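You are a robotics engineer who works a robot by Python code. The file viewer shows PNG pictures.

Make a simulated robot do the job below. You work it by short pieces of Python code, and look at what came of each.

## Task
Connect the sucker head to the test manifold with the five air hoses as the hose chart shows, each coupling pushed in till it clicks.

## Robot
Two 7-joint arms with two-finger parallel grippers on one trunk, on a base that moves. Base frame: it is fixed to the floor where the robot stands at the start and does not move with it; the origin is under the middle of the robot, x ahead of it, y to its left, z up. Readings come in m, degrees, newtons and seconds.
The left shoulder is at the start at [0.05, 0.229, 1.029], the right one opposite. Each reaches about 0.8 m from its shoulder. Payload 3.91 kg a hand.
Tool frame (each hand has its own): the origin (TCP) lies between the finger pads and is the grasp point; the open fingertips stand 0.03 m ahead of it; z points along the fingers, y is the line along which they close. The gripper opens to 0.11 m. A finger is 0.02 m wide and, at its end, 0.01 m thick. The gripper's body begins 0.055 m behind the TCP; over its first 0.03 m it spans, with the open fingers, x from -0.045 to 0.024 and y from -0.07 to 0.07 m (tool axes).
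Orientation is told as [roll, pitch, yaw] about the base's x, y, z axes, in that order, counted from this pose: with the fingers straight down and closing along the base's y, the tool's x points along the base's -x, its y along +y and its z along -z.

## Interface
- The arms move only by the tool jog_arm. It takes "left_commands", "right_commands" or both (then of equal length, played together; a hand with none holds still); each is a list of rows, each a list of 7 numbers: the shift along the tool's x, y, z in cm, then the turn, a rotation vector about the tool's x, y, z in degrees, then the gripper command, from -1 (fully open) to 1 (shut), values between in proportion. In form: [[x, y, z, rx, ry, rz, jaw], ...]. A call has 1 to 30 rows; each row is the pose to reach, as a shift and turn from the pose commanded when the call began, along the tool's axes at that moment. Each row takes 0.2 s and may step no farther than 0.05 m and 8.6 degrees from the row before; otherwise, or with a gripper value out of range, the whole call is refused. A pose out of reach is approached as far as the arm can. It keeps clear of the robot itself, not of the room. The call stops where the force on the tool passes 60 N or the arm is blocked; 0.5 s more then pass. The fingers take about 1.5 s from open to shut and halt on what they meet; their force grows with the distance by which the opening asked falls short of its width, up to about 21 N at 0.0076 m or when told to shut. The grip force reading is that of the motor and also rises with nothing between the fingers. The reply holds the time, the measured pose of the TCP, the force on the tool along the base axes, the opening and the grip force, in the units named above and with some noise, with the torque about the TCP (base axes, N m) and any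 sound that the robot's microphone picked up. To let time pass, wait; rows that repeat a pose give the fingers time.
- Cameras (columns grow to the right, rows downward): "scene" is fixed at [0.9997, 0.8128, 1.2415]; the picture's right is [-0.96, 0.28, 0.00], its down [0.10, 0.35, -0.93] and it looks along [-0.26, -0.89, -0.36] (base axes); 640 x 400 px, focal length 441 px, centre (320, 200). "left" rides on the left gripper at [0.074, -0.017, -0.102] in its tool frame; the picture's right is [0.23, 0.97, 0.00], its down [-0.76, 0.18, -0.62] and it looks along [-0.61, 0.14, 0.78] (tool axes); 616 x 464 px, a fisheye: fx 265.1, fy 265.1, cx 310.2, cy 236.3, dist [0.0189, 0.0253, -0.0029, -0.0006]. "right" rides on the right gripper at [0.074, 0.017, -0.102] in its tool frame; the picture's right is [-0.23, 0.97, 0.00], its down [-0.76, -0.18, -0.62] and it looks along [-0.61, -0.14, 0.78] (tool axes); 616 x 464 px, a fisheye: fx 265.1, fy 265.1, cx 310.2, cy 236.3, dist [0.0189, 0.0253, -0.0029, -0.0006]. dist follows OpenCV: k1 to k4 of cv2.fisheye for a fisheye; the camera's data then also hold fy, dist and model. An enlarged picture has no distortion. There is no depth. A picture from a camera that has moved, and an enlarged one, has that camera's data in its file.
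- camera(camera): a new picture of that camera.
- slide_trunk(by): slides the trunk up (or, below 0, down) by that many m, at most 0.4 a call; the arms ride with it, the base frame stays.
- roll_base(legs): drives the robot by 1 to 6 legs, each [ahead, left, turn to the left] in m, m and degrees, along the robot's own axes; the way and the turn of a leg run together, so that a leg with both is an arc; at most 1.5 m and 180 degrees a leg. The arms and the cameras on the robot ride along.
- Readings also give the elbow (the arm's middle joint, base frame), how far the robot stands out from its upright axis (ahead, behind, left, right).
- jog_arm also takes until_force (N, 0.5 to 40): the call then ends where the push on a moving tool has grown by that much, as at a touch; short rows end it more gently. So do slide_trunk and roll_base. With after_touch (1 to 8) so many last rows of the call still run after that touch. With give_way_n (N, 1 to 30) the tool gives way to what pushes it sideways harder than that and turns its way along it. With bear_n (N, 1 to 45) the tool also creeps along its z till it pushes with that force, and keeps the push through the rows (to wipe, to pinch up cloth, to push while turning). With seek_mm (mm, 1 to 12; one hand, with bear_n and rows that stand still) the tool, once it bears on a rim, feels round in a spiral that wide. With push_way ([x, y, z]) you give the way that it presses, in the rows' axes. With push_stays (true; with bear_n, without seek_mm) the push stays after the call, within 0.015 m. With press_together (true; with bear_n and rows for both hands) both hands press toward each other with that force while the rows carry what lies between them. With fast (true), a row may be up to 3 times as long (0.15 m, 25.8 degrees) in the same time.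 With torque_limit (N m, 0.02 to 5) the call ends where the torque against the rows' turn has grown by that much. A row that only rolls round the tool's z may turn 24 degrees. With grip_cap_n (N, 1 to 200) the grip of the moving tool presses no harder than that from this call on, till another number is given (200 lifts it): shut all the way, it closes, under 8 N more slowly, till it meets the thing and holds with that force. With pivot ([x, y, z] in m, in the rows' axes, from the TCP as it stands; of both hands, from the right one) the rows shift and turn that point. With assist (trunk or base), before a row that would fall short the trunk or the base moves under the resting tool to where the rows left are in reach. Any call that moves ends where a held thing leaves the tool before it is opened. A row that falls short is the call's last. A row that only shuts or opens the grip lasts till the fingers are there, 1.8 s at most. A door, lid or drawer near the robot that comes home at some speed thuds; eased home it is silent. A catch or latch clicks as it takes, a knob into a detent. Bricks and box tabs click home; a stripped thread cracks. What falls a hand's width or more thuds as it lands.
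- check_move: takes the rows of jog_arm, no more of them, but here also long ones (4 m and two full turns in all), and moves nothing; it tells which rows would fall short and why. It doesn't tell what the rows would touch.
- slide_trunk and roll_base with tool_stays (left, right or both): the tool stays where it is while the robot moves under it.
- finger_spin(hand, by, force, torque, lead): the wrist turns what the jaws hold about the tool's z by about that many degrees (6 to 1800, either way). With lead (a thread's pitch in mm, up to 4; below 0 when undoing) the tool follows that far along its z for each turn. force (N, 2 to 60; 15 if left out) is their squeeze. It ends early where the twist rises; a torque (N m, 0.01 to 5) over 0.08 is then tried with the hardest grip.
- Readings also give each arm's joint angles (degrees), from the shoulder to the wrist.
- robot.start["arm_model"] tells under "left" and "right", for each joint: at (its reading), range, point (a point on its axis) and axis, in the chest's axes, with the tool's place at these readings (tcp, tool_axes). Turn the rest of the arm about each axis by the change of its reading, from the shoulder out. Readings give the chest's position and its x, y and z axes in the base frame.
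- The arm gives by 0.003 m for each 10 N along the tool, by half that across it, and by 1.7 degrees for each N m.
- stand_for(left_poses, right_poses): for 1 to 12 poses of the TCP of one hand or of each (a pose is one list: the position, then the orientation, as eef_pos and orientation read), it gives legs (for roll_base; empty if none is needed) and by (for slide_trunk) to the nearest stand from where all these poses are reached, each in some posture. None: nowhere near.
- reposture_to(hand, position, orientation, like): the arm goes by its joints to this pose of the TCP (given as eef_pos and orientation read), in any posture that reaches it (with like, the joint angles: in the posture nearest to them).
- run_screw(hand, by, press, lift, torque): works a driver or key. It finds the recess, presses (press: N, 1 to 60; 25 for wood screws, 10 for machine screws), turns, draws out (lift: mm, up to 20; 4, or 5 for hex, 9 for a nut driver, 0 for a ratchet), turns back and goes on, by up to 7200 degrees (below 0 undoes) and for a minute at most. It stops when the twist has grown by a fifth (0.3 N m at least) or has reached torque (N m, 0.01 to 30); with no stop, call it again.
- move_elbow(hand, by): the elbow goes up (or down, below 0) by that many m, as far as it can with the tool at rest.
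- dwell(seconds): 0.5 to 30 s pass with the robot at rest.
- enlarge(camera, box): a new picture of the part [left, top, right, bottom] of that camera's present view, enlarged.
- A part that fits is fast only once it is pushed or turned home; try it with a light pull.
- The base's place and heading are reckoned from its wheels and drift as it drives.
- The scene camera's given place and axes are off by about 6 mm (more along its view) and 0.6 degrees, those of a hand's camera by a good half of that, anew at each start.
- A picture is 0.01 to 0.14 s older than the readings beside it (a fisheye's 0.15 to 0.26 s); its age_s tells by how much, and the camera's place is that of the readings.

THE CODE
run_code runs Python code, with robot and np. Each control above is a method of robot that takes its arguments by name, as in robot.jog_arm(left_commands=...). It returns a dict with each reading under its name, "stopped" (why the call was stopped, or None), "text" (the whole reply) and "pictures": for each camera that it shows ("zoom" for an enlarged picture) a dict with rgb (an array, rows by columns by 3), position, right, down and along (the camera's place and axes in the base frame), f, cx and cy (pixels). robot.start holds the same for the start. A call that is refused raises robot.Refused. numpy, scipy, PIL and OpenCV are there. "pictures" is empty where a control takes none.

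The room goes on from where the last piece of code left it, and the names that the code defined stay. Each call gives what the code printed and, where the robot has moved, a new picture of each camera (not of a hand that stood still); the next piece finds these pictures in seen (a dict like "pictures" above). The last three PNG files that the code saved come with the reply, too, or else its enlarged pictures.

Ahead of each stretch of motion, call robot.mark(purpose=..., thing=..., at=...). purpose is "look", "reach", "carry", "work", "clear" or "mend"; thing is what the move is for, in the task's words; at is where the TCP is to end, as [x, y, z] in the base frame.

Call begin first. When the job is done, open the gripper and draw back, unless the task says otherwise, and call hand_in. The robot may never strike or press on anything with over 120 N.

Request:
begin()

```text
The code runs in /workdir/runs/start0.
time_s: 0.0
left_eef_pos: [0.4201, 0.1803, 1.0294]
left_orientation: [0.0, 0.0, 0.0]
left_ft_force: [0.1, -0.3, 0.1]
left_moment: [0.04, 0.01, 0.01]
left_opening: 0.1098
left_gripper_force: 0.0
left_joint angles: [101.7, 40.6, -69.8, 100.9, 105.3, -115.2, 65.4]
left_elbow: [0.2932, 0.4183, 1.0869]
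right_eef_pos: [0.3937, -0.1356, 0.9813]
right_orientation: [0.0, 0.0, -0.1]
right_ft_force: [-0.2, 0.2, 0.5]
right_moment: [0.01, 0.01, 0.0]
right_opening: 0.1101
right_gripper_force: 0.0
right_joint angles: [90.3, 35.6, -63.2, 110.0, -79.9, 115.2, -103.3]
right_elbow: [0.3104, -0.3943, 1.0393]
trunk travel left (down, up): [-0.249, 0.254]
robot x, y, heading: [0.0004, -0.0002, 0.0]
stands out: [0.466, 0.295, 0.486, 0.463]
chest position: [0.0003, -0.0004, 1.0292]
chest axes: [[1.0, 0.0, 0.0], [0.0, 1.0, 0.0], [0.0, 0.0, 1.0]]
at 0 s; pictures: scene, right, left
```

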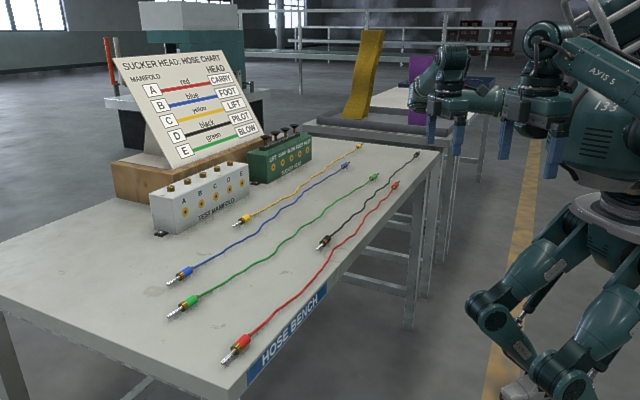

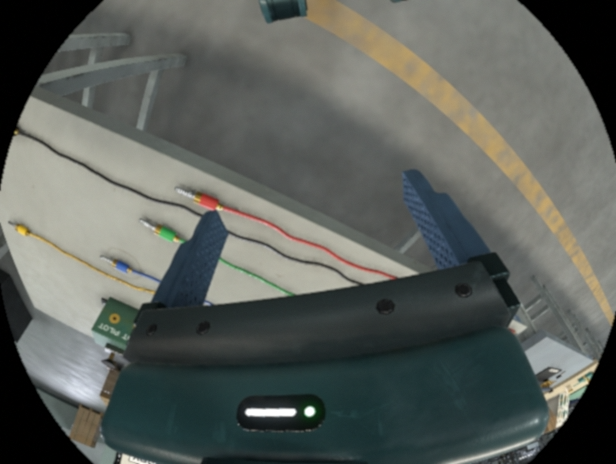

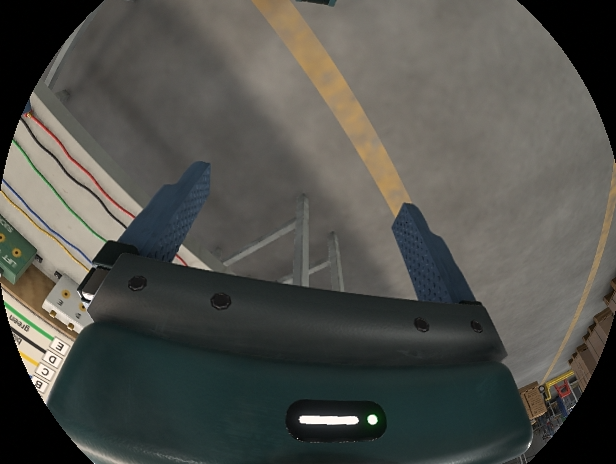

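```python
import json
from PIL import Image
print(robot.start.keys())
print(robot.start['arm_model'])
for k,p in robot.start['pictures'].items():
    print(k,{a:b for a,b in p.items() if a!='rgb'})
r=robot.enlarge(camera='scene',box=[100,40,280,180])
r=robot.enlarge(camera='scene',box=[140,150,260,240])
r=robot.enlarge(camera='scene',box=[230,115,336,190])
```

```text
dict_keys(['stopped', 'text', 'time_s', 'left_eef_pos', 'left_orientation', 'left_ft_force', 'left_moment', 'left_opening', 'left_gripper_force', 'left_joint angles', 'left_elbow', 'right_eef_pos', 'right_orientation', 'right_ft_force', 'right_moment', 'right_opening', 'right_gripper_force', 'right_joint angles', 'right_elbow', 'trunk travel left (down, up)', 'robot x, y, heading', 'stands out', 'chest position', 'chest axes', 'pictures', 'arm_model'])
{'left': {'at': [101.7, 40.57, -69.76, 100.87, 105.3, -115.17, 65.4], 'range': [[-66.0, 170.0], [-23.0, 147.0], [-147.0, 147.0], [2.0, 144.0], [-164.0, 164.0], [-115.0, 115.0], [-172.0, 172.0]], 'point': [[0.05, 0.1646, 0.0], [0.05, 0.229, 0.0], [0.1192, 0.2895, 0.0143], [0.2911, 0.4164, 0.057], [0.344, 0.3475, 0.1026], [0.421, 0.1797, 0.1894], [0.421, 0.1797, 0.1344]], 'axis': [[0.0, -1.0, 0.0], [-0.2029, 0.0, 0.9792], [-0.7438, -0.6504, -0.1541], [0.4107, -0.2628, -0.8731], [-0.3776, 0.8226, -0.4252], [-0.9089, -0.4171, 0.0003], [0.0003, 0.0, 1.0]], 'slides': [False, False, False, False, False, False, False], 'tcp': [0.4209, 0.1797, -0.0006], 'tool_axes': [[-1.0, -0.0008, 0.0003], [-0.0008, 1.0, 0.0], [-0.0003, 0.0, -1.0]]}, 'right': {'at': [90.32, 35.58, -63.17, 109.99, -79.85, 115.16, -103.25], 'range': [[-66.0, 170.0], [-23.0, 147.0], [-147.0, 147.0], [2.0, 144.0], [-164.0, 164.0], [-115.0, 115.0], [-172.0, 172.0]], 'point': [[0.05, -0.1646, 0.0], [0.05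, -0.229, 0.0], [0.1256, -0.2831, 0.0004], [0.3125, -0.3948, 0.0105], [0.3512, -0.3162, 0.0545], [0.3935, -0.1365, 0.1412], [0.3935, -0.1365, 0.0862]], 'axis': [[0.0, -1.0, 0.0], [0.0055, 0.0, -1.0], [0.8133, -0.5818, 0.0045], [-0.2675, -0.367, 0.8909], [0.2076, 0.881, 0.4252], [-0.9733, 0.2293, 0.0], [0.0, 0.0001, -1.0]], 'slides': [False, False, False, False, False, False, False], 'tcp': [0.3936, -0.1365, -0.0488], 'tool_axes': [[-1.0, 0.0001, 0.0], [0.0001, 1.0, 0.0001], [0.0, 0.0001, -1.0]]}}
scene {'position': array([0.9997, 0.8128, 1.2415]), 'right': array([-0.9589,  0.2838,  0.    ]), 'down': array([ 0.1021,  0.3451, -0.933 ]), 'along': array([-0.2647, -0.8946, -0.3599]), 'f': 441.2, 'cx': 320.0, 'cy': 200.0, 'age_s': 0.084}
right {'position': array([ 0.3199, -0.1185,  1.0822]), 'right': array([2.267e-01, 9.739e-01, 3.000e-04]), 'down': array([ 0.7619, -0.1775,  0.623 ]), 'along': array([ 0.6068, -0.141 , -0.7823]), 'f': 265.1, 'cx': 310.2, 'cy': 236.3, 'fy': 265.1, 'dist': array([ 0.0189,  0.0253, -0.0029, -0.0006]), 'model': 'fisheye', 'age_s': 0.181}
left {'position': array([0.3474, 0.1629, 1.129 ]), 'right': array([-0.2278,  0.9737,  0.0011]), 'down': array([0.7626, 0.1777, 0.6219]), 'along': array([ 0.6054,  0.1426, -0.7831]), 'f': 265.1, 'cx': 310.2, 'cy': 236.3, 'fy': 265.1, 'dist': array([ 0.0189,  0.0253, -0.0029, -0.0006]), 'model': 'fisheye', 'age_s': 0.207}
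at 0 s; pictures: 002_zoom.png, 003_zoom.png, 004_zoom.png
```

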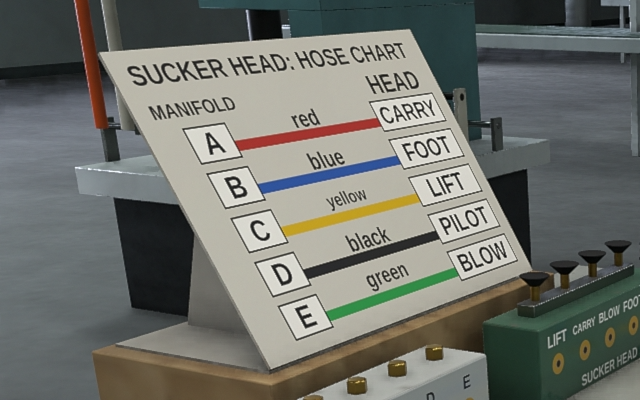

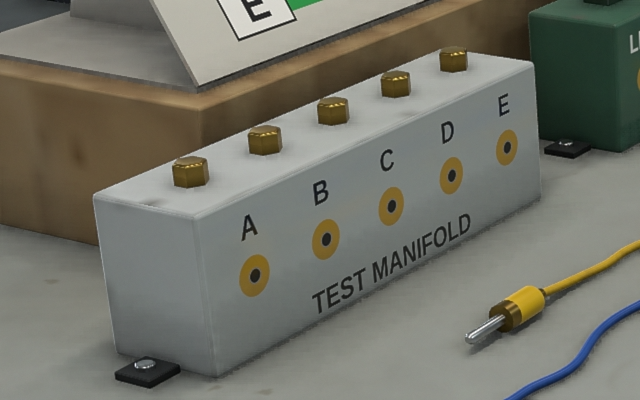

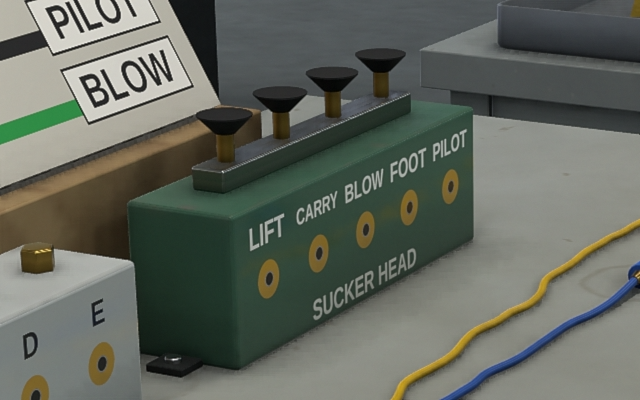

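```python
import cv2, os
from scipy.spatial.transform import Rotation as Rot
def ray(p,u,v):
    if p.get('model')=='fisheye':
        K=np.array([[p['f'],0,p['cx']],[0,p['fy'],p['cy']],[0,0,1]])
        x,y=cv2.fisheye.undistortPoints(np.array([[[u,v]]],float),K,np.array(p['dist']))[0,0]
    else:
        x=(u-p['cx'])/p['f'];y=(v-p['cy'])/p.get('fy',p['f'])
    d=x*p['right']+y*p['down']+p['along']
    return np.array(p['position']),d/np.linalg.norm(d)
def proj(p,X):
    X=np.atleast_2d(X)-p['position']
    c=np.stack([X@p['right'],X@p['down'],X@p['along']],1)
    if p.get('model')=='fisheye':
        r=np.hypot(c[:,0],c[:,1]);th=np.arctan2(r,c[:,2]);k=p['dist']
        td=th*(1+k[0]*th**2+k[1]*th**4+k[2]*th**6+k[3]*th**8)
        return np.stack([p['cx']+p['f']*td*c[:,0]/r,p['cy']+p['fy']*td*c[:,1]/r],1)
    return np.stack([p['cx']+p['f']*c[:,0]/c[:,2],p['cy']+p.get('fy',p['f'])*c[:,1]/c[:,2]],1)
def tri(rays):
    A=np.zeros((3,3));b=np.zeros(3)
    for o,d in rays:
        M=np.eye(3)-np.outer(d,d);A+=M;b+=M@o
    X=np.linalg.solve(A,b)
    return X,[float(np.linalg.norm(np.cross(X-o,d))) for o,d in rays]
def onz(p,u,v,z):
    o,d=ray(p,u,v);return o+d*(z-o[2])/d[2]
def zoom(cam,box,name=None):
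    z=robot.enlarge(camera=cam,box=[int(b) for b in box])['pictures']['zoom']
    if name: Image.fromarray(z['rgb']).save(name)
    return z
np.set_printoptions(precision=4,suppress=True,linewidth=150)
P0=robot.start['pictures']
Z={}
Z['s_far']=zoom('scene',[325,130,435,199],'a.png')
Z['r_far']=zoom('right',[0,110,240,350],'b.png')
Z['s_near']=zoom('scene',[150,250,342,370],'c.png')
for k in Z: print(k,{a:b for a,b in Z[k].items() if a!='rgb'},Z[k]['rgb'].shape)
print(os.listdir('.'))
```

```text
s_far {'position': array([0.9997, 0.8128, 1.2415]), 'right': array([-0.9589,  0.2838,  0.    ]), 'down': array([ 0.1021,  0.3451, -0.933 ]), 'along': array([-0.2647, -0.8946, -0.3599]), 'f': 2557.5, 'cx': -27.8, 'cy': 405.8, 'age_s': 0.084} (400, 640, 3)
r_far {'position': array([ 0.3199, -0.1185,  1.0822]), 'right': array([0.2267, 0.9739, 0.0003]), 'down': array([ 0.7619, -0.1775,  0.623 ]), 'along': array([ 0.6068, -0.141 , -0.7823]), 'f': 143.6, 'cx': 307.8, 'cy': 307.8, 'age_s': 0.181} (616, 616, 3)
s_near {'position': array([0.9997, 0.8128, 1.2415]), 'right': array([-0.9589,  0.2838,  0.    ]), 'down': array([ 0.1021,  0.3451, -0.933 ]), 'along': array([-0.2647, -0.8946, -0.3599]), 'f': 1470.6, 'cx': 566.7, 'cy': -166.7, 'age_s': 0.084} (400, 640, 3)
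['now.json', '.link', '.new', 'a.png', '.mark', 'c.png', '.shown', 'printed.txt', 'pics', 'b.png']
at 0 s; pictures: a.png, b.png, c.png
```

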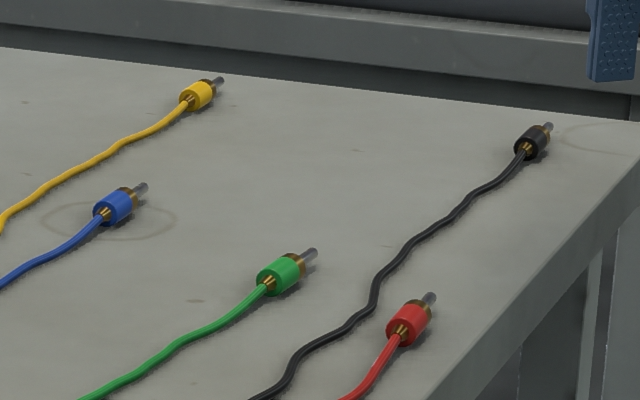

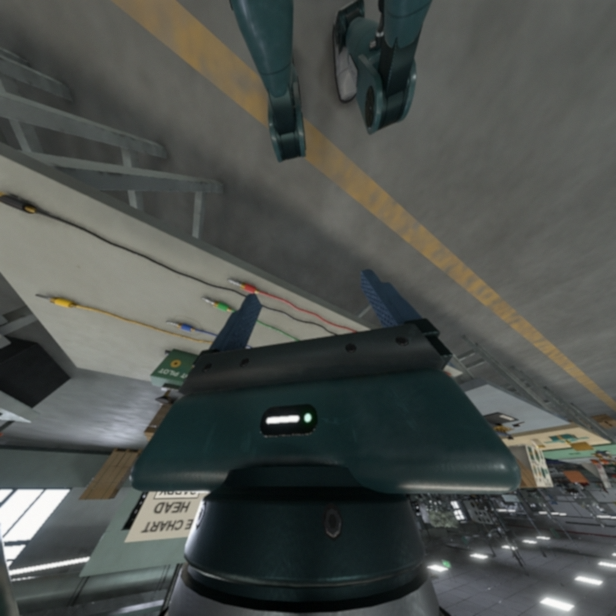

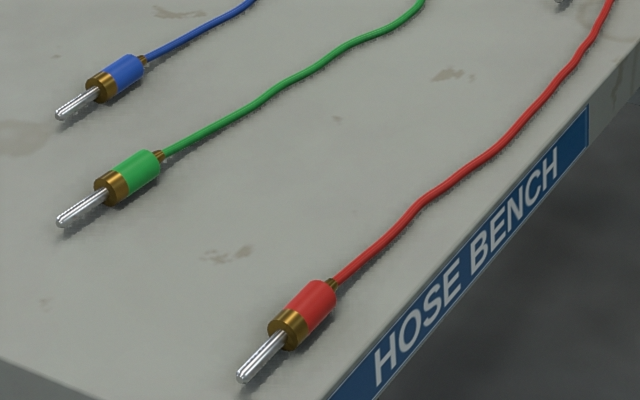

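```python
Z['r1']=zoom('right',[125,170,235,260],'a.png')
Z['r2']=zoom('right',[80,280,160,360],'b.png')
Z['l1']=zoom('left',[10,220,110,340],'c.png')
for k in ['r1','r2','l1']: print(k,{a:b for a,b in Z[k].items() if a!='rgb'},Z[k]['rgb'].shape)
```

```text
r1 {'position': array([ 0.3199, -0.1185,  1.0822]), 'right': array([0.2267, 0.9739, 0.0003]), 'down': array([ 0.7619, -0.1775,  0.623 ]), 'along': array([ 0.6068, -0.141 , -0.7823]), 'f': 1118.8, 'cx': 942.4, 'cy': 417.4, 'age_s': 0.181} (616, 616, 3)
r2 {'position': array([ 0.3199, -0.1185,  1.0822]), 'right': array([0.2267, 0.9739, 0.0003]), 'down': array([ 0.7619, -0.1775,  0.623 ]), 'along': array([ 0.6068, -0.141 , -0.7823]), 'f': 1023.5, 'cx': 1266.2, 'cy': -127.1, 'age_s': 0.181} (616, 616, 3)
l1 {'position': array([0.3474, 0.1629, 1.129 ]), 'right': array([-0.2278,  0.9737,  0.0011]), 'down': array([0.7626, 0.1777, 0.6219]), 'along': array([ 0.6054,  0.1426, -0.7831]), 'f': 274.3, 'cx': 588.1, 'cy': 27.6, 'age_s': 0.207} (616, 616, 3)
at 0 s; pictures: a.png, b.png, c.png
```

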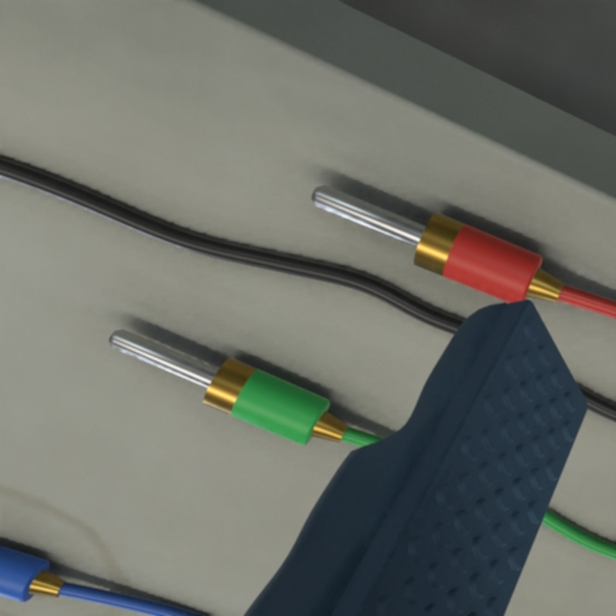

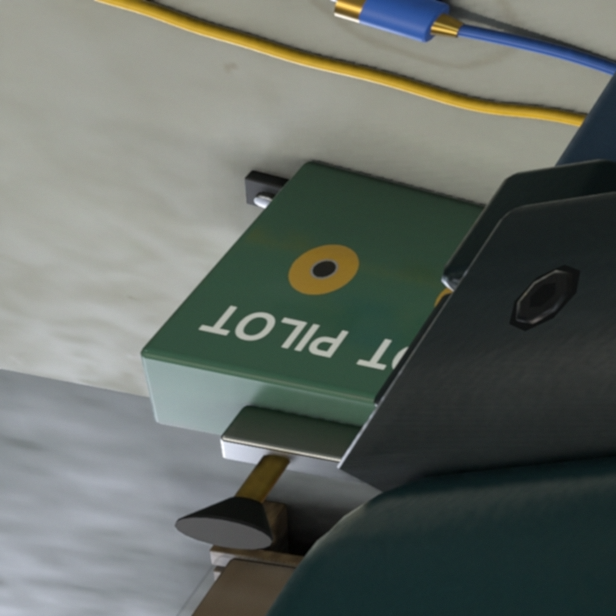

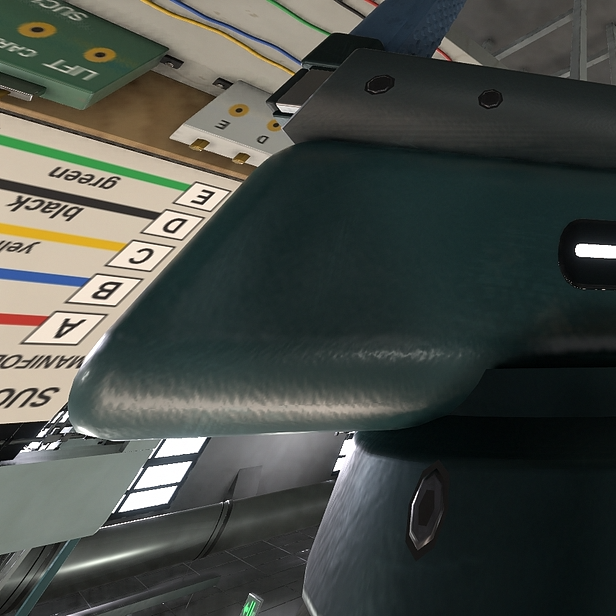

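```python
Z['s_man']=zoom('scene',[140,150,260,240]);Z['s_head']=zoom('scene',[230,115,336,190])
print('redtip',tri([ray(Z['s_far'],432,296),ray(Z['r1'],314,196)]))
print('greentip',tri([ray(Z['s_far'],315,251),ray(Z['r1'],111,339)]))
print('redferr',tri([ray(Z['s_far'],396,338),ray(Z['r1'],560,292)]))
print('greenferr',tri([ray(Z['s_far'],264,288),ray(Z['r1'],344,434)]))
print('blueferr',tri([ray(Z['s_far'],100,218),ray(Z['r1'],60,587)]))
print('PILOT',tri([ray(Z['s_head'],451,186),ray(Z['r2'],324,269)]))
print('LIFT',tri([ray(Z['s_head'],268,278),ray(Z['l1'],99,55)]))
print('CARRY',tri([ray(Z['s_head'],319,253),ray(Z['l1'],38,30)]))
print('E',tri([ray(Z['s_man'],507,147),ray(Z['l1'],238,110)]))
Z['s_mid']=zoom('scene',[220,190,348,270],'a.png')
Image.fromarray(P0['scene']['rgb']).resize((1280,800),Image.LANCZOS).save('b.png')
```

```text
redtip (array([ 0.4183, -0.3114,  0.8196]), [0.0037530611940352187, 0.0037530611940354073])
greentip (array([ 0.4463, -0.3954,  0.8194]), [0.004778023321646472, 0.004778023321646432])
redferr (array([ 0.4612, -0.2627,  0.8177]), [0.00384560613136251, 0.0038456061313625937])
greenferr (array([ 0.4944, -0.3511,  0.8174]), [0.004528461205784421, 0.004528461205784442])
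blueferr (array([ 0.5362, -0.4896,  0.8165]), [0.006240670242985541, 0.006240670242985544])
PILOT (array([ 0.623 , -0.6021,  0.853 ]), [0.006989138214646441, 0.006989138214646256])
LIFT (array([ 0.7717, -0.452 ,  0.8511]), [0.0038571285039910082, 0.003857128503990899])
CARRY (array([ 0.7339, -0.4911,  0.8514]), [0.004143890388930474, 0.004143890388930455])
E (array([ 0.8801, -0.3333,  0.8499]), [0.003734571982454295, 0.0037345719824543214])
at 0 s; pictures: a.png, b.png
```

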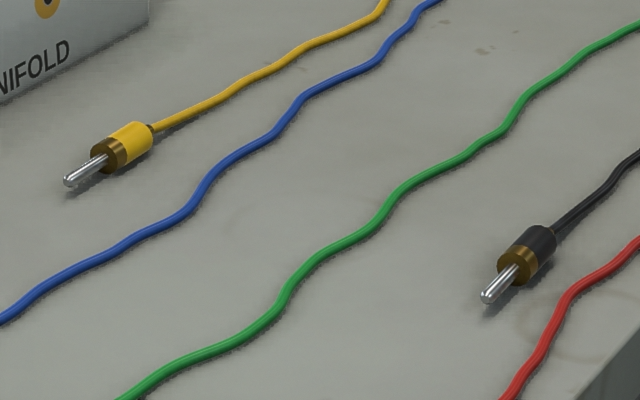

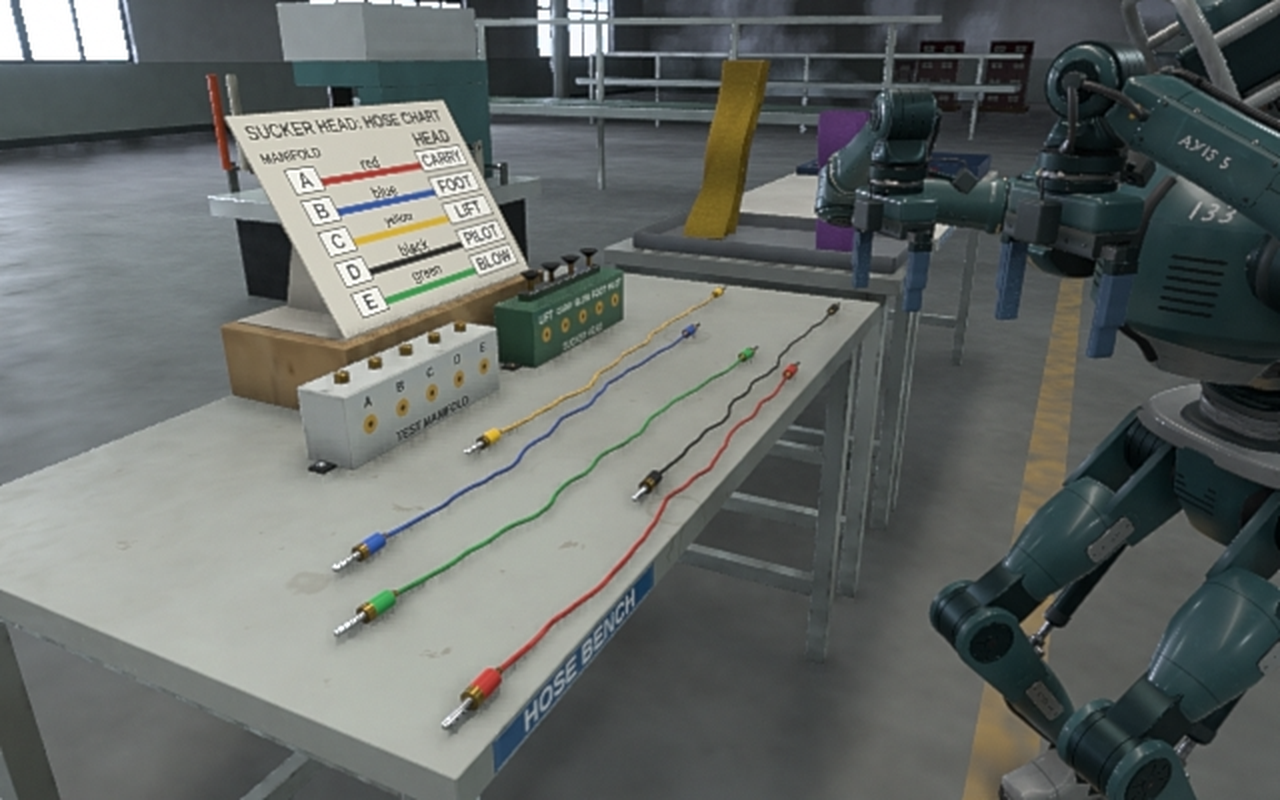

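```python
S=P0['scene']
zt=0.809
cor={'nl':onz(S,228,391,zt),'nr':onz(S,440,152,zt),'ll':onz(S,0,294.5,zt),'bk':onz(S,0,243,zt),'bk2':onz(S,113,198,zt),'rr':onz(S,315,139,zt)}
for k in cor: print(k,cor[k])
e=cor['nl']-cor['nr'];print('edge ang',np.degrees(np.arctan2(e[1],e[0])),np.linalg.norm(e))
ports={}
for n,(u,v) in zip('ABCDE',[(255,275),(326,239),(391,206),(452,175),(507,147)]): ports[n]=onz(Z['s_man'],u,v,0.851)
for n,(u,v) in zip(['LIFT','CARRY','BLOW','FOOT','PILOT'],[(268,278),(319,253),(365,229),(409,207),(451,186)]): ports[n]=onz(Z['s_head'],u,v,0.851)
e=ports['A']-ports['PILOT'];print('port ang',np.degrees(np.arctan2(e[1],e[0])))
hd=np.arctan2(e[1],e[0])-np.pi/2
Rb=Rot.from_euler('z',hd).as_matrix()
B=lambda X:Rb.T@X
for k in cor: print(k,B(cor[k]))
for k in ports: print(k,ports[k],B(ports[k]))
ends={'redL':('s_near',(242,378),(336,280)),'greenL':('s_near',(59,222),(165,153)),'blueL':('s_near',(58,115),(148,57)),
'yellowL':('s_mid',(66,182),(156,126)),'blackL':('s_mid',(485,299),(555,229)),
'redR':('s_far',(432,296),(396,338)),'greenR':('s_far',(315,251),(264,288)),'blueR':('s_far',(146,186),(100,218)),'yellowR':('s_far',(222,79),(185,104)),'blackR':('s_far',(551,124),(523,154))}
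for k,(z,t,f) in ends.items():
    a=B(onz(Z[z],*t,0.818));b=B(onz(Z[z],*f,0.818));d=a-b
    print(k,a,b,np.linalg.norm(d).round(4),np.degrees(np.arctan2(d[1],d[0])).round(1))
```

```text
nl [0.9881 0.3573 0.809 ]
nr [ 0.1015 -0.6182  0.809 ]
ll [1.3495 0.0196 0.809 ]
bk [ 1.4225 -0.2106  0.809 ]
bk2 [ 1.2243 -0.4389  0.809 ]
rr [ 0.4978 -0.9582  0.809 ]
edge ang 47.736282637317565 1.3181998639878822
port ang 48.149925841872474
nl [0.4976 0.9254 0.809 ]
nr [ 0.4881 -0.3928  0.809 ]
ll [0.9921 0.915  0.809 ]
bk [1.2001 0.7922 0.809 ]
bk2 [1.2048 0.4899 0.809 ]
rr [ 1.0101 -0.3817  0.809 ]
A [ 1.0308 -0.1729  0.851 ] [0.8832 0.5589 0.851 ]
B [ 0.9934 -0.2146  0.851 ] [0.8832 0.5029 0.851 ]
C [ 0.9559 -0.2565  0.851 ] [0.8832 0.4468 0.851 ]
D [ 0.9176 -0.2993  0.851 ] [0.8832 0.3893 0.851 ]
E [ 0.8801 -0.3414  0.851 ] [0.8833 0.3329 0.851 ]
LIFT [ 0.7701 -0.4652  0.851 ] [0.8841 0.1673 0.851 ]
CARRY [ 0.7316 -0.5069  0.851 ] [0.8832 0.1105 0.851 ]
BLOW [ 0.6936 -0.5504  0.851 ] [0.8839 0.0528 0.851 ]
FOOT [ 0.6553 -0.5926  0.851 ] [ 0.8835 -0.0042  0.851 ]
PILOT [ 0.6163 -0.6357  0.851 ] [ 0.8832 -0.0623  0.851 ]
redL [0.5278 0.8955 0.818 ] [0.528  0.8267 0.818 ] 0.0687 90.2
greenL [0.6708 0.8471 0.818 ] [0.6637 0.7793 0.818 ] 0.0682 84.0
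blueL [0.7392 0.7751 0.818 ] [0.737  0.7057 0.818 ] 0.0694 88.2
yellowL [0.7812 0.5194 0.818 ] [0.7806 0.4461 0.818 ] 0.0733 89.5
blackL [0.556  0.5411 0.818 ] [0.5569 0.4682 0.818 ] 0.073 90.7
redR [0.5253 0.0358 0.818 ] [0.5234 0.1067 0.818 ] 0.0709 -88.5
greenR [ 0.6042 -0.0117  0.818 ] [0.6082 0.0606 0.818 ] 0.0725 -93.1
blueR [ 0.7346 -0.0903  0.818 ] [ 0.7341 -0.0186  0.818 ] 0.0717 -89.6
yellowR [ 0.785  -0.3576  0.818 ] [ 0.7834 -0.2822  0.818 ] 0.0754 -88.7
blackR [ 0.5519 -0.3349  0.818 ] [ 0.5504 -0.2558  0.818 ] 0.0791 -88.9
at 0 s; pictures: none, as the robot has not moved
```

```python
from scipy.optimize import least_squares
AM=robot.start['arm_model']
def fk(h,q):
    m=AM[h];R=np.eye(3);t=np.zeros(3);pts=[]
    for i in range(7):
        p=np.array(m['point'][i]);a=np.array(m['axis'][i]);a=a/np.linalg.norm(a)
        pts.append(R@p+t)
        Ri=Rot.from_rotvec(a*np.radians(q[i]-m['at'][i])).as_matrix()
        t=t+R@(p-Ri@p);R=R@Ri
    return R@np.array(m['tcp'])+t,R@np.array(m['tool_axes']).T,pts
T0=np.diag([-1.,1,-1])
def Rori(o): return Rot.from_euler('xyz',o,degrees=True).as_matrix()@T0
def oriR(R): return Rot.from_matrix(R@T0).as_euler('xyz',degrees=True)
def ik(h,p,R,q0=None,w=0.0003):
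    m=AM[h];lo,hi=np.array(m['range']).T
    q0=np.clip(np.array(m['at'] if q0 is None else q0),lo+1,hi-1)
    def f(q):
        P,Q,_=fk(h,q)
        return np.r_[(P-p)*10,Rot.from_matrix(Q@R.T).as_rotvec()*2,(q-q0)*w]
    s=least_squares(f,q0,bounds=(lo,hi))
    return s.x,np.linalg.norm(s.fun[:3])/10,np.degrees(np.linalg.norm(s.fun[3:6])/2)
tg={'left':[((0.78,0.47,.838),90),((0.738,0.73,.838),90),((0.667,0.80,.838),84),((0.556,0.49,.838),90),((0.528,0.85,.838),90),((0.855,0.56,.87),0),((0.855,0.33,.87),0),((0.78,0.33,.93),0)],
'right':[((0.784,-0.31,.838),-90),((0.734,-0.04,.838),-90),((0.607,0.035,.838),-93),((0.55,-0.28,.838),-90),((0.524,0.08,.838),-90),((0.855,0.167,.87),0),((0.855,-0.06,.87),0),((0.78,0.167,.93),0)]}
for bx,cz,th in [(0.25,1.15,20),(0.27,1.18,20)]:
    print(bx,cz,th)
    for h in tg:
        for p,y in tg[h]:
            pc=np.array(p)-[bx,0.24,cz]
            q,e,a=ik(h,pc,Rori([0,-th,y]))
            print(h,p,y,q.round(0),round(e,4),round(a,1),(fk(h,q)[2][3]+[bx,.24,cz]).round(2))
z=zoom('scene',[440,100,640,400],'a.png');Z['s_rob']=z
print({a:b for a,b in z.items() if a!='rgb'})
```

```text
0.25 1.15 20
left (0.78, 0.47, 0.838) 90 [ 74.  30. -89.  77.  64. -95. 138.] 0.0 0.0 [0.57 0.61 1.07]
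left (0.738, 0.73, 0.838) 90 [ 72.  62. -88.  78.  65. -81. 112.] 0.0 0.0 [0.46 0.73 1.1 ]
left (0.667, 0.8, 0.838) 84 [ 71.  78. -92.  88.  66. -73. 102.] 0.0 0.0 [0.38 0.77 1.12]
left (0.556, 0.49, 0.838) 90 [  60.   55.  -87.  130.   58. -104.  166.] 0.0 0.0 [0.47 0.71 1.05]
left (0.528, 0.85, 0.838) 90 [  77.  101. -105.  103.   64.  -66.  102.] 0.0 0.0 [0.26 0.78 1.15]
left (0.855, 0.56, 0.87) 0 [ 76.  47. -86.  75.  72. -64.  31.] 0.0 0.0 [0.52 0.68 1.1 ]
left (0.855, 0.33, 0.87) 0 [ 79.  19. -91.  71.  65. -70.  56.] 0.0 0.0 [0.59 0.55 1.09]
left (0.78, 0.33, 0.93) 0 [ 82.  28. -87.  96.  65. -82.  68.] 0.0 0.0 [0.58 0.6  1.11]
right (0.784, -0.31, 0.838) -90 [  70.   53.  -81.   53. -116.   78.  -86.] 0.0 0.0 [ 0.49 -0.22  1.08]
right (0.734, -0.04, 0.838) -90 [  65.   43.  -79.   92. -122.   99.  -42.] 0.0 0.0 [ 0.52 -0.18  1.05]
right (0.607, 0.035, 0.838) -93 [  56.   42.  -78.  118. -122.  111.  -15.] 0.0 0.0 [ 0.51 -0.18  1.02]
right (0.55, -0.28, 0.838) -90 [  65.   95.  -93.  115. -120.   73.  -60.] 0.0 0.0 [ 0.29 -0.3   1.15]
right (0.524, 0.08, 0.838) -90 [  55.   36.  -86.  130. -122.  115.    2.] 0.0 0.0 [ 0.52 -0.16  1.  ]
right (0.855, 0.167, 0.87) 0 [  76.   17.  -86.   69. -119.   73. -124.] 0.0 0.0 [ 0.59 -0.06  1.08]
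right (0.855, -0.06, 0.87) 0 [  72.   45.  -79.   76. -113.   68. -147.] 0.0 0.0 [ 0.52 -0.19  1.08]
right (0.78, 0.167, 0.93) 0 [  79.   25.  -82.   94. -119.   86. -112.] 0.0 0.0 [ 0.58 -0.1   1.1 ]
0.27 1.18 20
left (0.78, 0.47, 0.838) 90 [ 70.  32. -89.  80.  62. -93. 141.] 0.0 0.0 [0.58 0.62 1.09]
left (0.738, 0.73, 0.838) 90 [ 68.  63. -89.  81.  64. -77. 114.] 0.0 0.0 [0.47 0.74 1.12]
left (0.667, 0.8, 0.838) 84 [ 68.  79. -94.  89.  64. -68. 104.] 0.0 0.0 [0.39 0.77 1.15]
left (0.556, 0.49, 0.838) 90 [  54.   55.  -89.  131.   52. -102.  168.] 0.0 0.0 [0.48 0.71 1.07]
left (0.528, 0.85, 0.838) 90 [  75.  101. -110.  103.   61.  -60.  105.] 0.0 0.0 [0.28 0.78 1.18]
left (0.855, 0.56, 0.87) 0 [ 73.  49. -87.  79.  69. -61.  35.] 0.0 0.0 [0.53 0.69 1.12]
left (0.855, 0.33, 0.87) 0 [ 76.  21. -92.  75.  61. -69.  60.] 0.0 0.0 [0.61 0.56 1.11]
left (0.78, 0.33, 0.93) 0 [ 79.  30. -89.  99.  61. -81.  72.] 0.0 0.0 [0.59 0.6  1.13]
right (0.784, -0.31, 0.838) -90 [  66.   55.  -81.   57. -117.   75.  -83.] 0.0 0.0 [ 0.5  -0.23  1.1 ]
right (0.734, -0.04, 0.838) -90 [  61.   44.  -80.   94. -124.   97.  -40.] 0.0 0.0 [ 0.53 -0.19  1.07]
right (0.607, 0.035, 0.838) -93 [  51.   42.  -79.  119. -127.  109.  -14.] 0.0 0.0 [ 0.51 -0.18  1.03]
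right (0.55, -0.28, 0.838) -90 [  62.   95.  -97.  115. -124.   67.  -57.] 0.0 0.0 [ 0.31 -0.3   1.18]
right (0.524, 0.08, 0.838) -90 [  47.   36.  -86.  130. -130.  115.    1.] 0.0 0.0 [ 0.51 -0.16  1.  ]
right (0.855, 0.167, 0.87) 0 [  73.   18.  -88.   74. -122.   72. -120.] 0.0 0.0 [ 0.61 -0.07  1.09]
right (0.855, -0.06, 0.87) 0 [  68.   47.  -80.   80. -115.   65. -144.] 0.0 0.0 [ 0.53 -0.2   1.1 ]
right (0.78, 0.167, 0.93) 0 [  75.   27.  -84.   98. -122.   84. -109.] 0.0 0.0 [ 0.6  -0.11  1.11]
{'position': array([0.9997, 0.8128, 1.2415]), 'right': array([-0.9589,  0.2838,  0.    ]), 'down': array([ 0.1021,  0.3451, -0.933 ]), 'along': array([-0.2647, -0.8946, -0.3599]), 'f': 588.2, 'cx': 213.3, 'cy': 133.3, 'age_s': 0.084}
at 0 s; pictures: a.png
```

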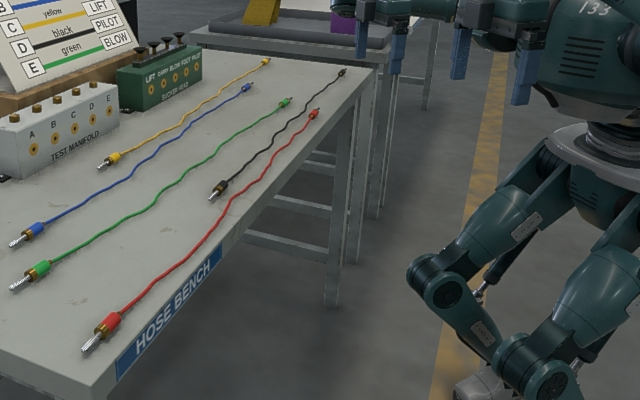

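```python
def ony(p,u,v,y):
    o,d=ray(p,u,v);return o+d*(y-o[1])/d[1]
z=Z['s_rob']
for y in (0.09,0.11,0.13):
    print(y,'Rknee',ony(z,435,280,-y),'Lknee',ony(z,540,365,y))
print('knee front',ony(z,406,272,-0.11),'hip plate',ony(z,545,138,0),'belly',ony(z,530,70,0),'thigh',ony(z,500,185,-0.11))
print(tri([ray(S,470,305),ray(P0['right'],283,18)]))
# bench leg feet
for u,v in [(332,307),(374,222)]: print('foot',B(onz(z,u,v,0)))
print('foot L',B(onz(P0['left'],303,194,0)),B(onz(P0['left'],332,232,0)))
def onX(p,u,v,X):
    o,d=ray(p,u,v);o=B(o);d=B(d);return o+d*(X-o[0])/d[0]
print('apron',onX(z,222,258,0.495),onX(z,222,243,0.495))
L=[list(Rb@np.array(p))+[0,-20,y+np.degrees(hd)] for p,y in tg['left']]
Rr=[list(Rb@np.array(p))+[0,-20,y+np.degrees(hd)] for p,y in tg['right']]
r=robot.stand_for(left_poses=[[float(a) for a in l] for l in L],right_poses=[[float(a) for a in l] for l in Rr]);print(r['text'])
print(Rb@np.array([0.24,0.24,0]),np.degrees(hd))
```

```text
0.09 Rknee [ 0.2267 -0.09    0.4789] Lknee [0.0892 0.09   0.3667]
0.11 Rknee [ 0.2096 -0.11    0.462 ] Lknee [0.1144 0.11   0.3909]
0.13 Rknee [ 0.1925 -0.13    0.4451] Lknee [0.1396 0.13   0.4151]
knee front [ 0.2889 -0.11    0.4985] hip plate [0.106  0.     0.8335] belly [0.1733 0.     0.9707] thigh [ 0.0805 -0.11    0.6798]
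(array([ 0.2269, -0.1571,  0.4516]), [0.004303300407558698, 0.004303300407558685])
foot [ 0.5381 -0.3559  0.    ]
foot [ 0.5237 -0.9868 -0.    ]
foot L [0.5412 0.8533 0.    ] [0.5501 1.1317 0.    ]
apron [0.495  0.6267 0.78  ] [0.495  0.627  0.8046]
legs: [[0.3, -0.075, 0.0], [0.0, 0.0, -30.0]]
by: 0.0
[0.3389 0.0187 0.    ] -41.850074158127526
at 0 s; pictures: scene
```

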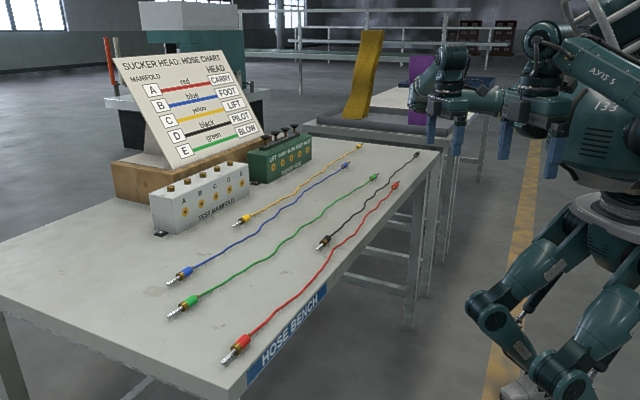

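```python
phi=np.radians(-42.5)
goal=(Rb@np.array([0.23,0.24,0]))[:2]
M=np.array([[np.sin(phi)/phi,-(1-np.cos(phi))/phi],[(1-np.cos(phi))/phi,np.sin(phi)/phi]])
v=np.linalg.solve(M,goal);print(goal,v)
Rg=Rot.from_euler('z',phi).as_matrix()
robot.mark(purpose='reach',thing='yellow air hose',at=[float(a) for a in Rg@np.array([0.42,0.18,1.169])+np.r_[goal,0]])
r=robot.slide_trunk(by=0.14);print(r['stopped'])
r=robot.roll_base(legs=[[float(v[0]),float(v[1]),-42.5]]);print(r['text'])
last=r
```

```text
[0.3314 0.0253] [0.3067 0.1471]
None
time_s: 4.7
left_eef_pos: [0.7705, -0.1002, 1.1694]
left_orientation: [0.0, 0.0, -40.1]
left_ft_force: [-0.5, 0.3, -0.2]
left_moment: [0.02, 0.02, -0.01]
left_opening: 0.1098
left_gripper_force: 0.0
left_joint angles: [101.9, 40.6, -70.0, 100.9, 105.5, -115.1, 65.4]
left_elbow: [0.8248, 0.1635, 1.2278]
right_eef_pos: [0.5458, -0.3246, 1.1202]
right_orientation: [0.0, 0.0, -40.2]
right_ft_force: [0.0, 0.4, 0.4]
right_moment: [-0.01, -0.03, 0.01]
right_opening: 0.1101
right_gripper_force: 0.1
right_joint angles: [90.3, 35.6, -63.2, 110.0, -79.9, 115.1, -103.3]
right_elbow: [0.3153, -0.4715, 1.1807]
trunk travel left (down, up): [-0.389, 0.114]
robot x, y, heading: [0.3334, 0.0363, -40.1]
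stands out: [0.465, 0.295, 0.486, 0.464]
chest position: [0.3337, 0.0342, 1.1686]
chest axes: [[0.7639, -0.6453, 0.0009], [0.6453, 0.7639, 0.0001], [-0.0007, 0.0005, 1.0]]
at 5 s; pictures: scene, right, left
```

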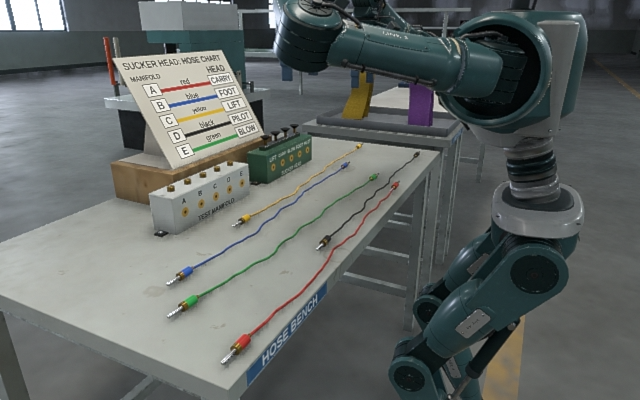

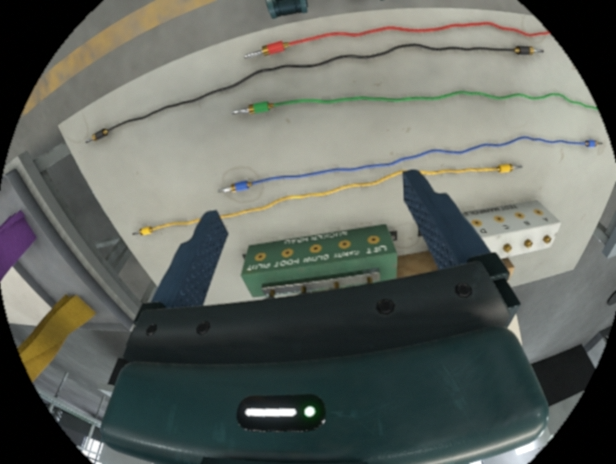

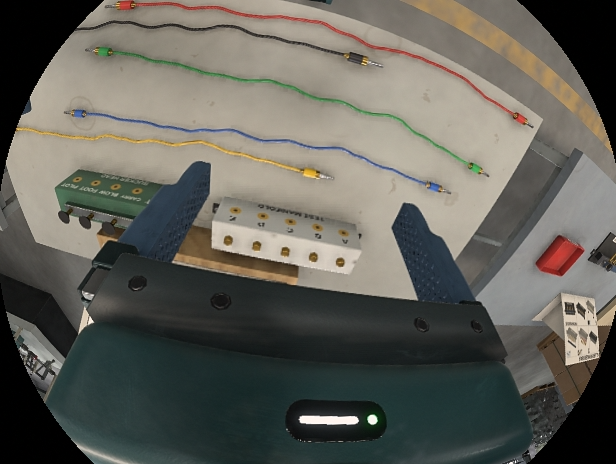

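```python
def state():
    global last,PIC
    PIC={}
    for c in ('left','right'):
        last=robot.camera(camera=c);PIC[c]=last['pictures'][c]
    PIC['scene']=S
    return last
def pose(h,r=None):
    r=r or last
    return np.array(r[h+'_eef_pos']),Rori(r[h+'_orientation'])
def zoom_at(cam,X,half=45,name=None):
    u,v=proj(PIC[cam],X)[0];W,H=(640,400) if cam=='scene' else (616,464)
    hx=half;hy=half if cam!='scene' else half*0.625
    u=np.clip(u,hx,W-hx);v=np.clip(v,hy,H-hy)
    return zoom(cam,[u-hx,v-hy,u+hx,v+hy],name)
r=robot.camera(camera='left');print(r.keys())
```

```text
dict_keys(['stopped', 'text', 'taken', 'pictures'])
at 5 s; pictures: none, as the robot has not moved
```

```python
def state():
    global PIC
    PIC={c:robot.camera(camera=c)['pictures'][c] for c in ('left','right')}
    PIC['scene']=S
state()
def rings(z):
    im=z['rgb'];hsv=cv2.cvtColor(cv2.GaussianBlur(im,(3,3),0),cv2.COLOR_RGB2HSV)
    m=((hsv[...,0]>12)&(hsv[...,0]<30)&(hsv[...,1]>95)&(hsv[...,2]>70)).astype(np.uint8)
    cs,hi=cv2.findContours(m,cv2.RETR_CCOMP,cv2.CHAIN_APPROX_NONE)
    out=[]
    for i,c in enumerate(cs):
        if hi[0][i][3]!=-1 or hi[0][i][2]==-1 or len(c)<20: continue
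        e=cv2.fitEllipse(c);A=cv2.contourArea(c);Ae=np.pi*e[1][0]*e[1][1]/4
        if abs(A/Ae-1)<0.04: out.append(e)
    return out
def tile(ims,name,n=3,sz=400):
    ims=[cv2.resize(i,(sz,int(sz*i.shape[0]/i.shape[1])),interpolation=cv2.INTER_AREA) for i in ims]
    H=max(i.shape[0] for i in ims)
    ims=[np.pad(i,((0,H-i.shape[0]),(0,0),(0,0))) for i in ims]
    while len(ims)%n: ims.append(ims[0]*0)
    Image.fromarray(np.vstack([np.hstack(ims[i:i+n]) for i in range(0,len(ims),n)])).save(name)
OBS=[]
def addobs(h,name,z,u,v,tag):
    o,d=ray(z,u,v)
    OBS.append(dict(h=h,n=name,o=o,d=d,C=np.array([z['right'],z['down'],z['along']]).T,tag=tag))
px={'left':{'A':(344,233),'B':(319,227),'C':(291,221),'D':(263,215),'E':(236,210),'LIFT':(139,191),'CARRY':(115,186),'BLOW':(95,183),'FOOT':(78,180),'PILOT':(64,178)},
'right':{'A':(538,212),'B':(521,216),'C':(502,220),'D':(480,225),'LIFT':(373,239),'CARRY':(344,244),'BLOW':(315,249),'FOOT':(287,253),'PILOT':(260,256)}}
ims=[]
for h in px:
    for n,(u,v) in px[h].items():
        z=zoom(h,[u-30,v-30,u+30,v+30]);o,d=ray(PIC[h],u,v);g=proj(z,o+d)[0]
        es=rings(z)
        im=z['rgb'].copy()
        if es:
            e=min(es,key=lambda e:np.hypot(*(np.array(e[0])-g)))
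            print(h,n,np.round(e[0],1),g.round(0),np.round(e[1],1),z['f'])
            if np.hypot(*(np.array(e[0])-g))<30:
                addobs(h,n,z,*e[0],'top');cv2.ellipse(im,e,(255,0,0),1)
        else: print(h,n,'none')
        ims.append(im)
tile(ims,'a.png',5,300)
for n in ports:
    rs=[(o['o'],o['d']) for o in OBS if o['n']==n]
    if len(rs)>1: X,e=tri(rs);print(n,B(X),np.round(e,4))
```

```text
left A [300.  310.8] [303. 309.] [52.  95.1] 2297.9
left B [295.  315.4] [307. 309.] [54.2 96. ] 2297.9
left C [308.2 319.9] [311. 311.] [56. 98.] 2297.9
left D [317.1 325.3] [316. 314.] [ 57.  101.4] 2297.9
left E [316.9 322.9] [321. 317.] [ 57.8 105.8] 2297.9
left LIFT [321.2 326.1] [340. 327.] [41.9 99.7] 1678.9
left CARRY [349. 335.] [344. 329.] [35.8 92.9] 1455.2
left BLOW [353.1 330.7] [348. 330.] [30.9 88.3] 1276.7
left FOOT [344.  328.2] [352. 332.] [26.7 84.7] 1125.5
left PILOT [470.5 351.8] [356. 333.] [23.9 75.5] 1005.6
right A [270.  325.2] [268. 323.] [30.4 88.4] 1247.7
right B [256.9 318.6] [271. 321.] [35.6 93.1] 1407.2
right C [246.5 312.4] [275. 318.] [41.5 97.7] 1584.3
right D [248.  298.9] [280. 314.] [ 48.3 103. ] 1785.6
right LIFT [304.9 314.7] [298. 307.] [ 67.3 107.5] 2297.9
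right CARRY [308.9 309.3] [302. 306.] [ 67.  103.7] 2297.9
right BLOW [314.1 304.4] [307. 306.] [ 65.5 101.6] 2297.9
right FOOT [316.2 304.5] [311. 304.] [ 63.7 100.7] 2297.9
right PILOT [321. 311.] [317. 303.] [ 61.1 101. ] 2297.9
A [0.8732 0.5723 0.8451] [0.0023 0.0023]
B [0.8727 0.5167 0.8458] [0.0021 0.0021]
C [0.872  0.4612 0.8466] [0.002 0.002]
LIFT [0.8172 0.1822 0.9162] [0.0027 0.0027]
CARRY [0.8159 0.1371 0.9179] [0.0028 0.0028]
BLOW [0.8145 0.0926 0.9196] [0.003 0.003]
FOOT [0.8132 0.0484 0.9213] [0.0032 0.0032]
at 5 s; pictures: a.png
```

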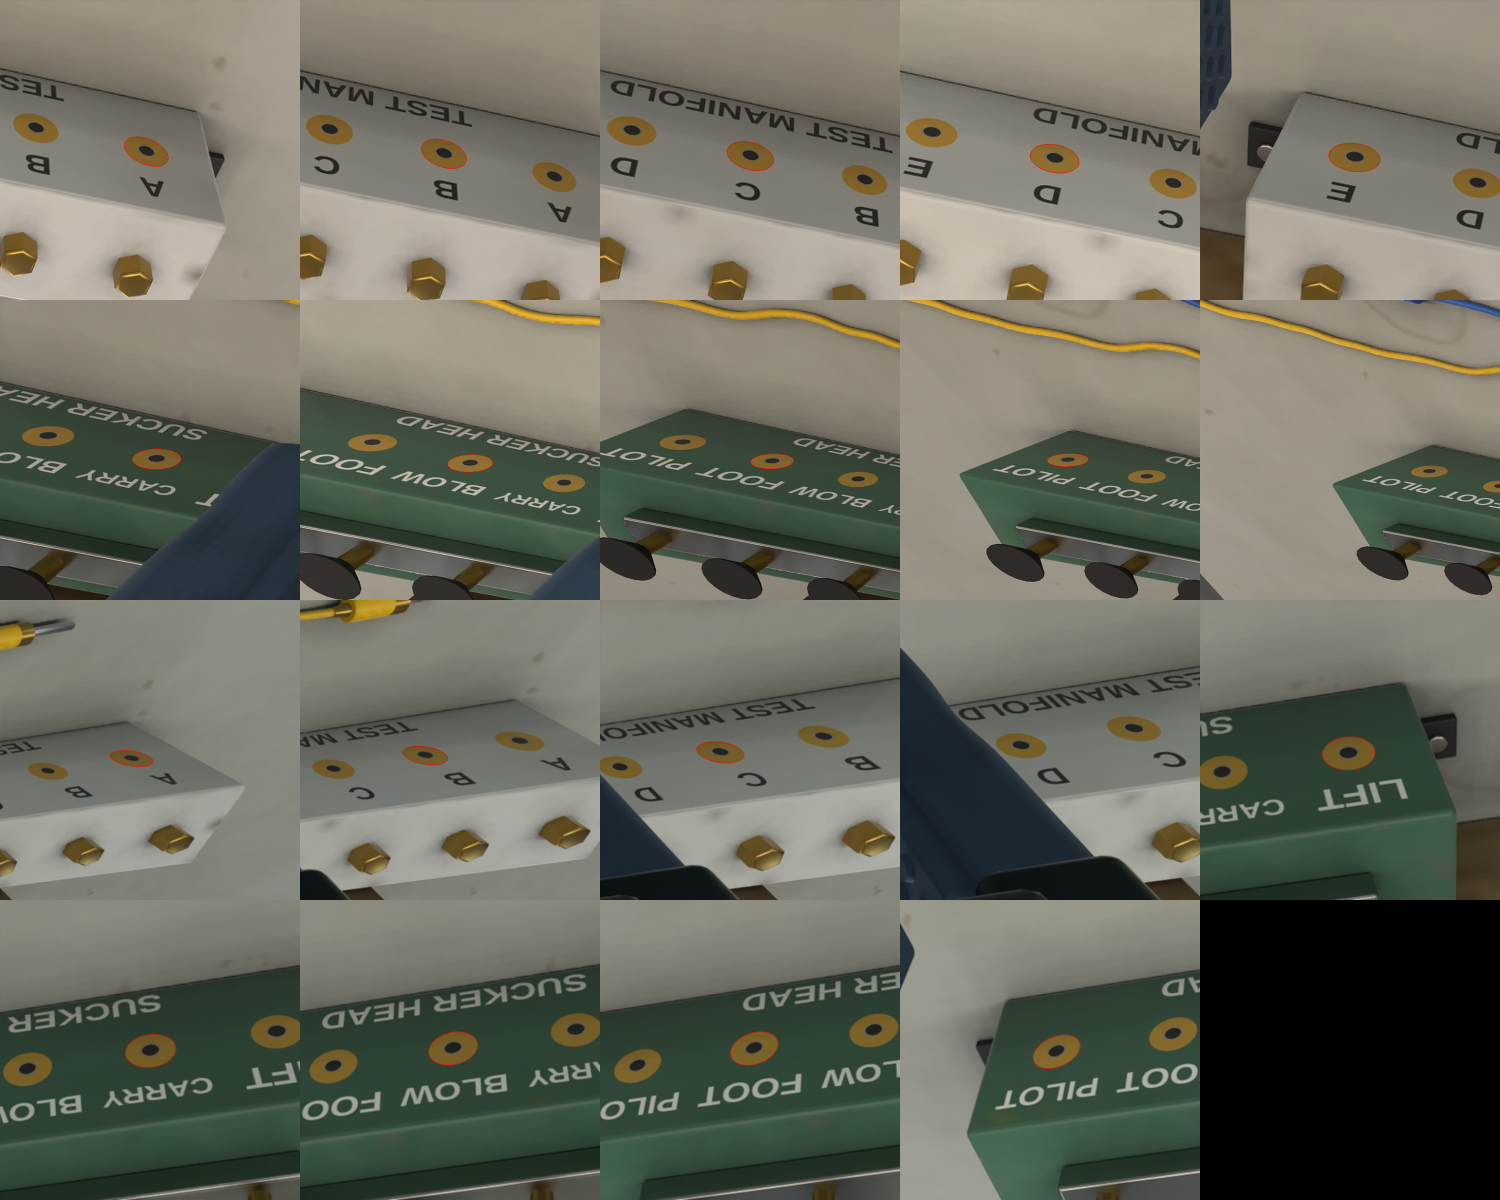

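```python
ren={'LIFT':'CARRY','CARRY':'BLOW','BLOW':'FOOT','FOOT':'PILOT'}
for o in OBS:
    if o['h']=='left' and o['n'] in ren: o['n']=ren[o['n']]
for n in ports:
    rs=[(o['o'],o['d']) for o in OBS if o['n']==n]
    if len(rs)>1: X,e=tri(rs);print(n,B(X),np.round(e,4))
pp={'left':{'yellowL':(316,174),'blackL':(362,60),'blueL':(437,187),'greenL':(479,170),'redL':(523,120),'redR':(122,6),'greenR':(99,51),'blueR':(77,113)},
'right':{'yellowL':(509,168),'blackL':(528,50),'blueL':(593,143),'redR':(268,49),'greenR':(254,109),'blueR':(237,187),'yellowR':(144,231),'blackR':(98,135)}}
ZP={}
for h in pp:
    for n,(u,v) in pp[h].items():
        v=max(v,25);u=min(u,616-25)
        ZP[h,n]=zoom(h,[u-25,v-25,u+25,v+25])
tile([ZP[k]['rgb'] for k in [('left','yellowL'),('right','yellowL'),('right','yellowR'),('left','blackL')]],'a.png',2,616)
tile([ZP[k]['rgb'] for k in [('right','blackL'),('left','greenR'),('right','greenR'),('right','blueR')]],'b.png',2,616)
```

```text
A [0.8732 0.5723 0.8451] [0.0023 0.0023]
B [0.8727 0.5167 0.8458] [0.0021 0.0021]
C [0.872  0.4612 0.8466] [0.002 0.002]
CARRY [0.8664 0.1376 0.8538] [0.001 0.001]
BLOW [0.8649 0.084  0.8556] [0.0009 0.0009]
FOOT [0.8636 0.0309 0.8572] [0.0007 0.0007]
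PILOT [ 0.8623 -0.0219  0.859 ] [0.0005 0.0005]
at 5 s; pictures: a.png, b.png
```

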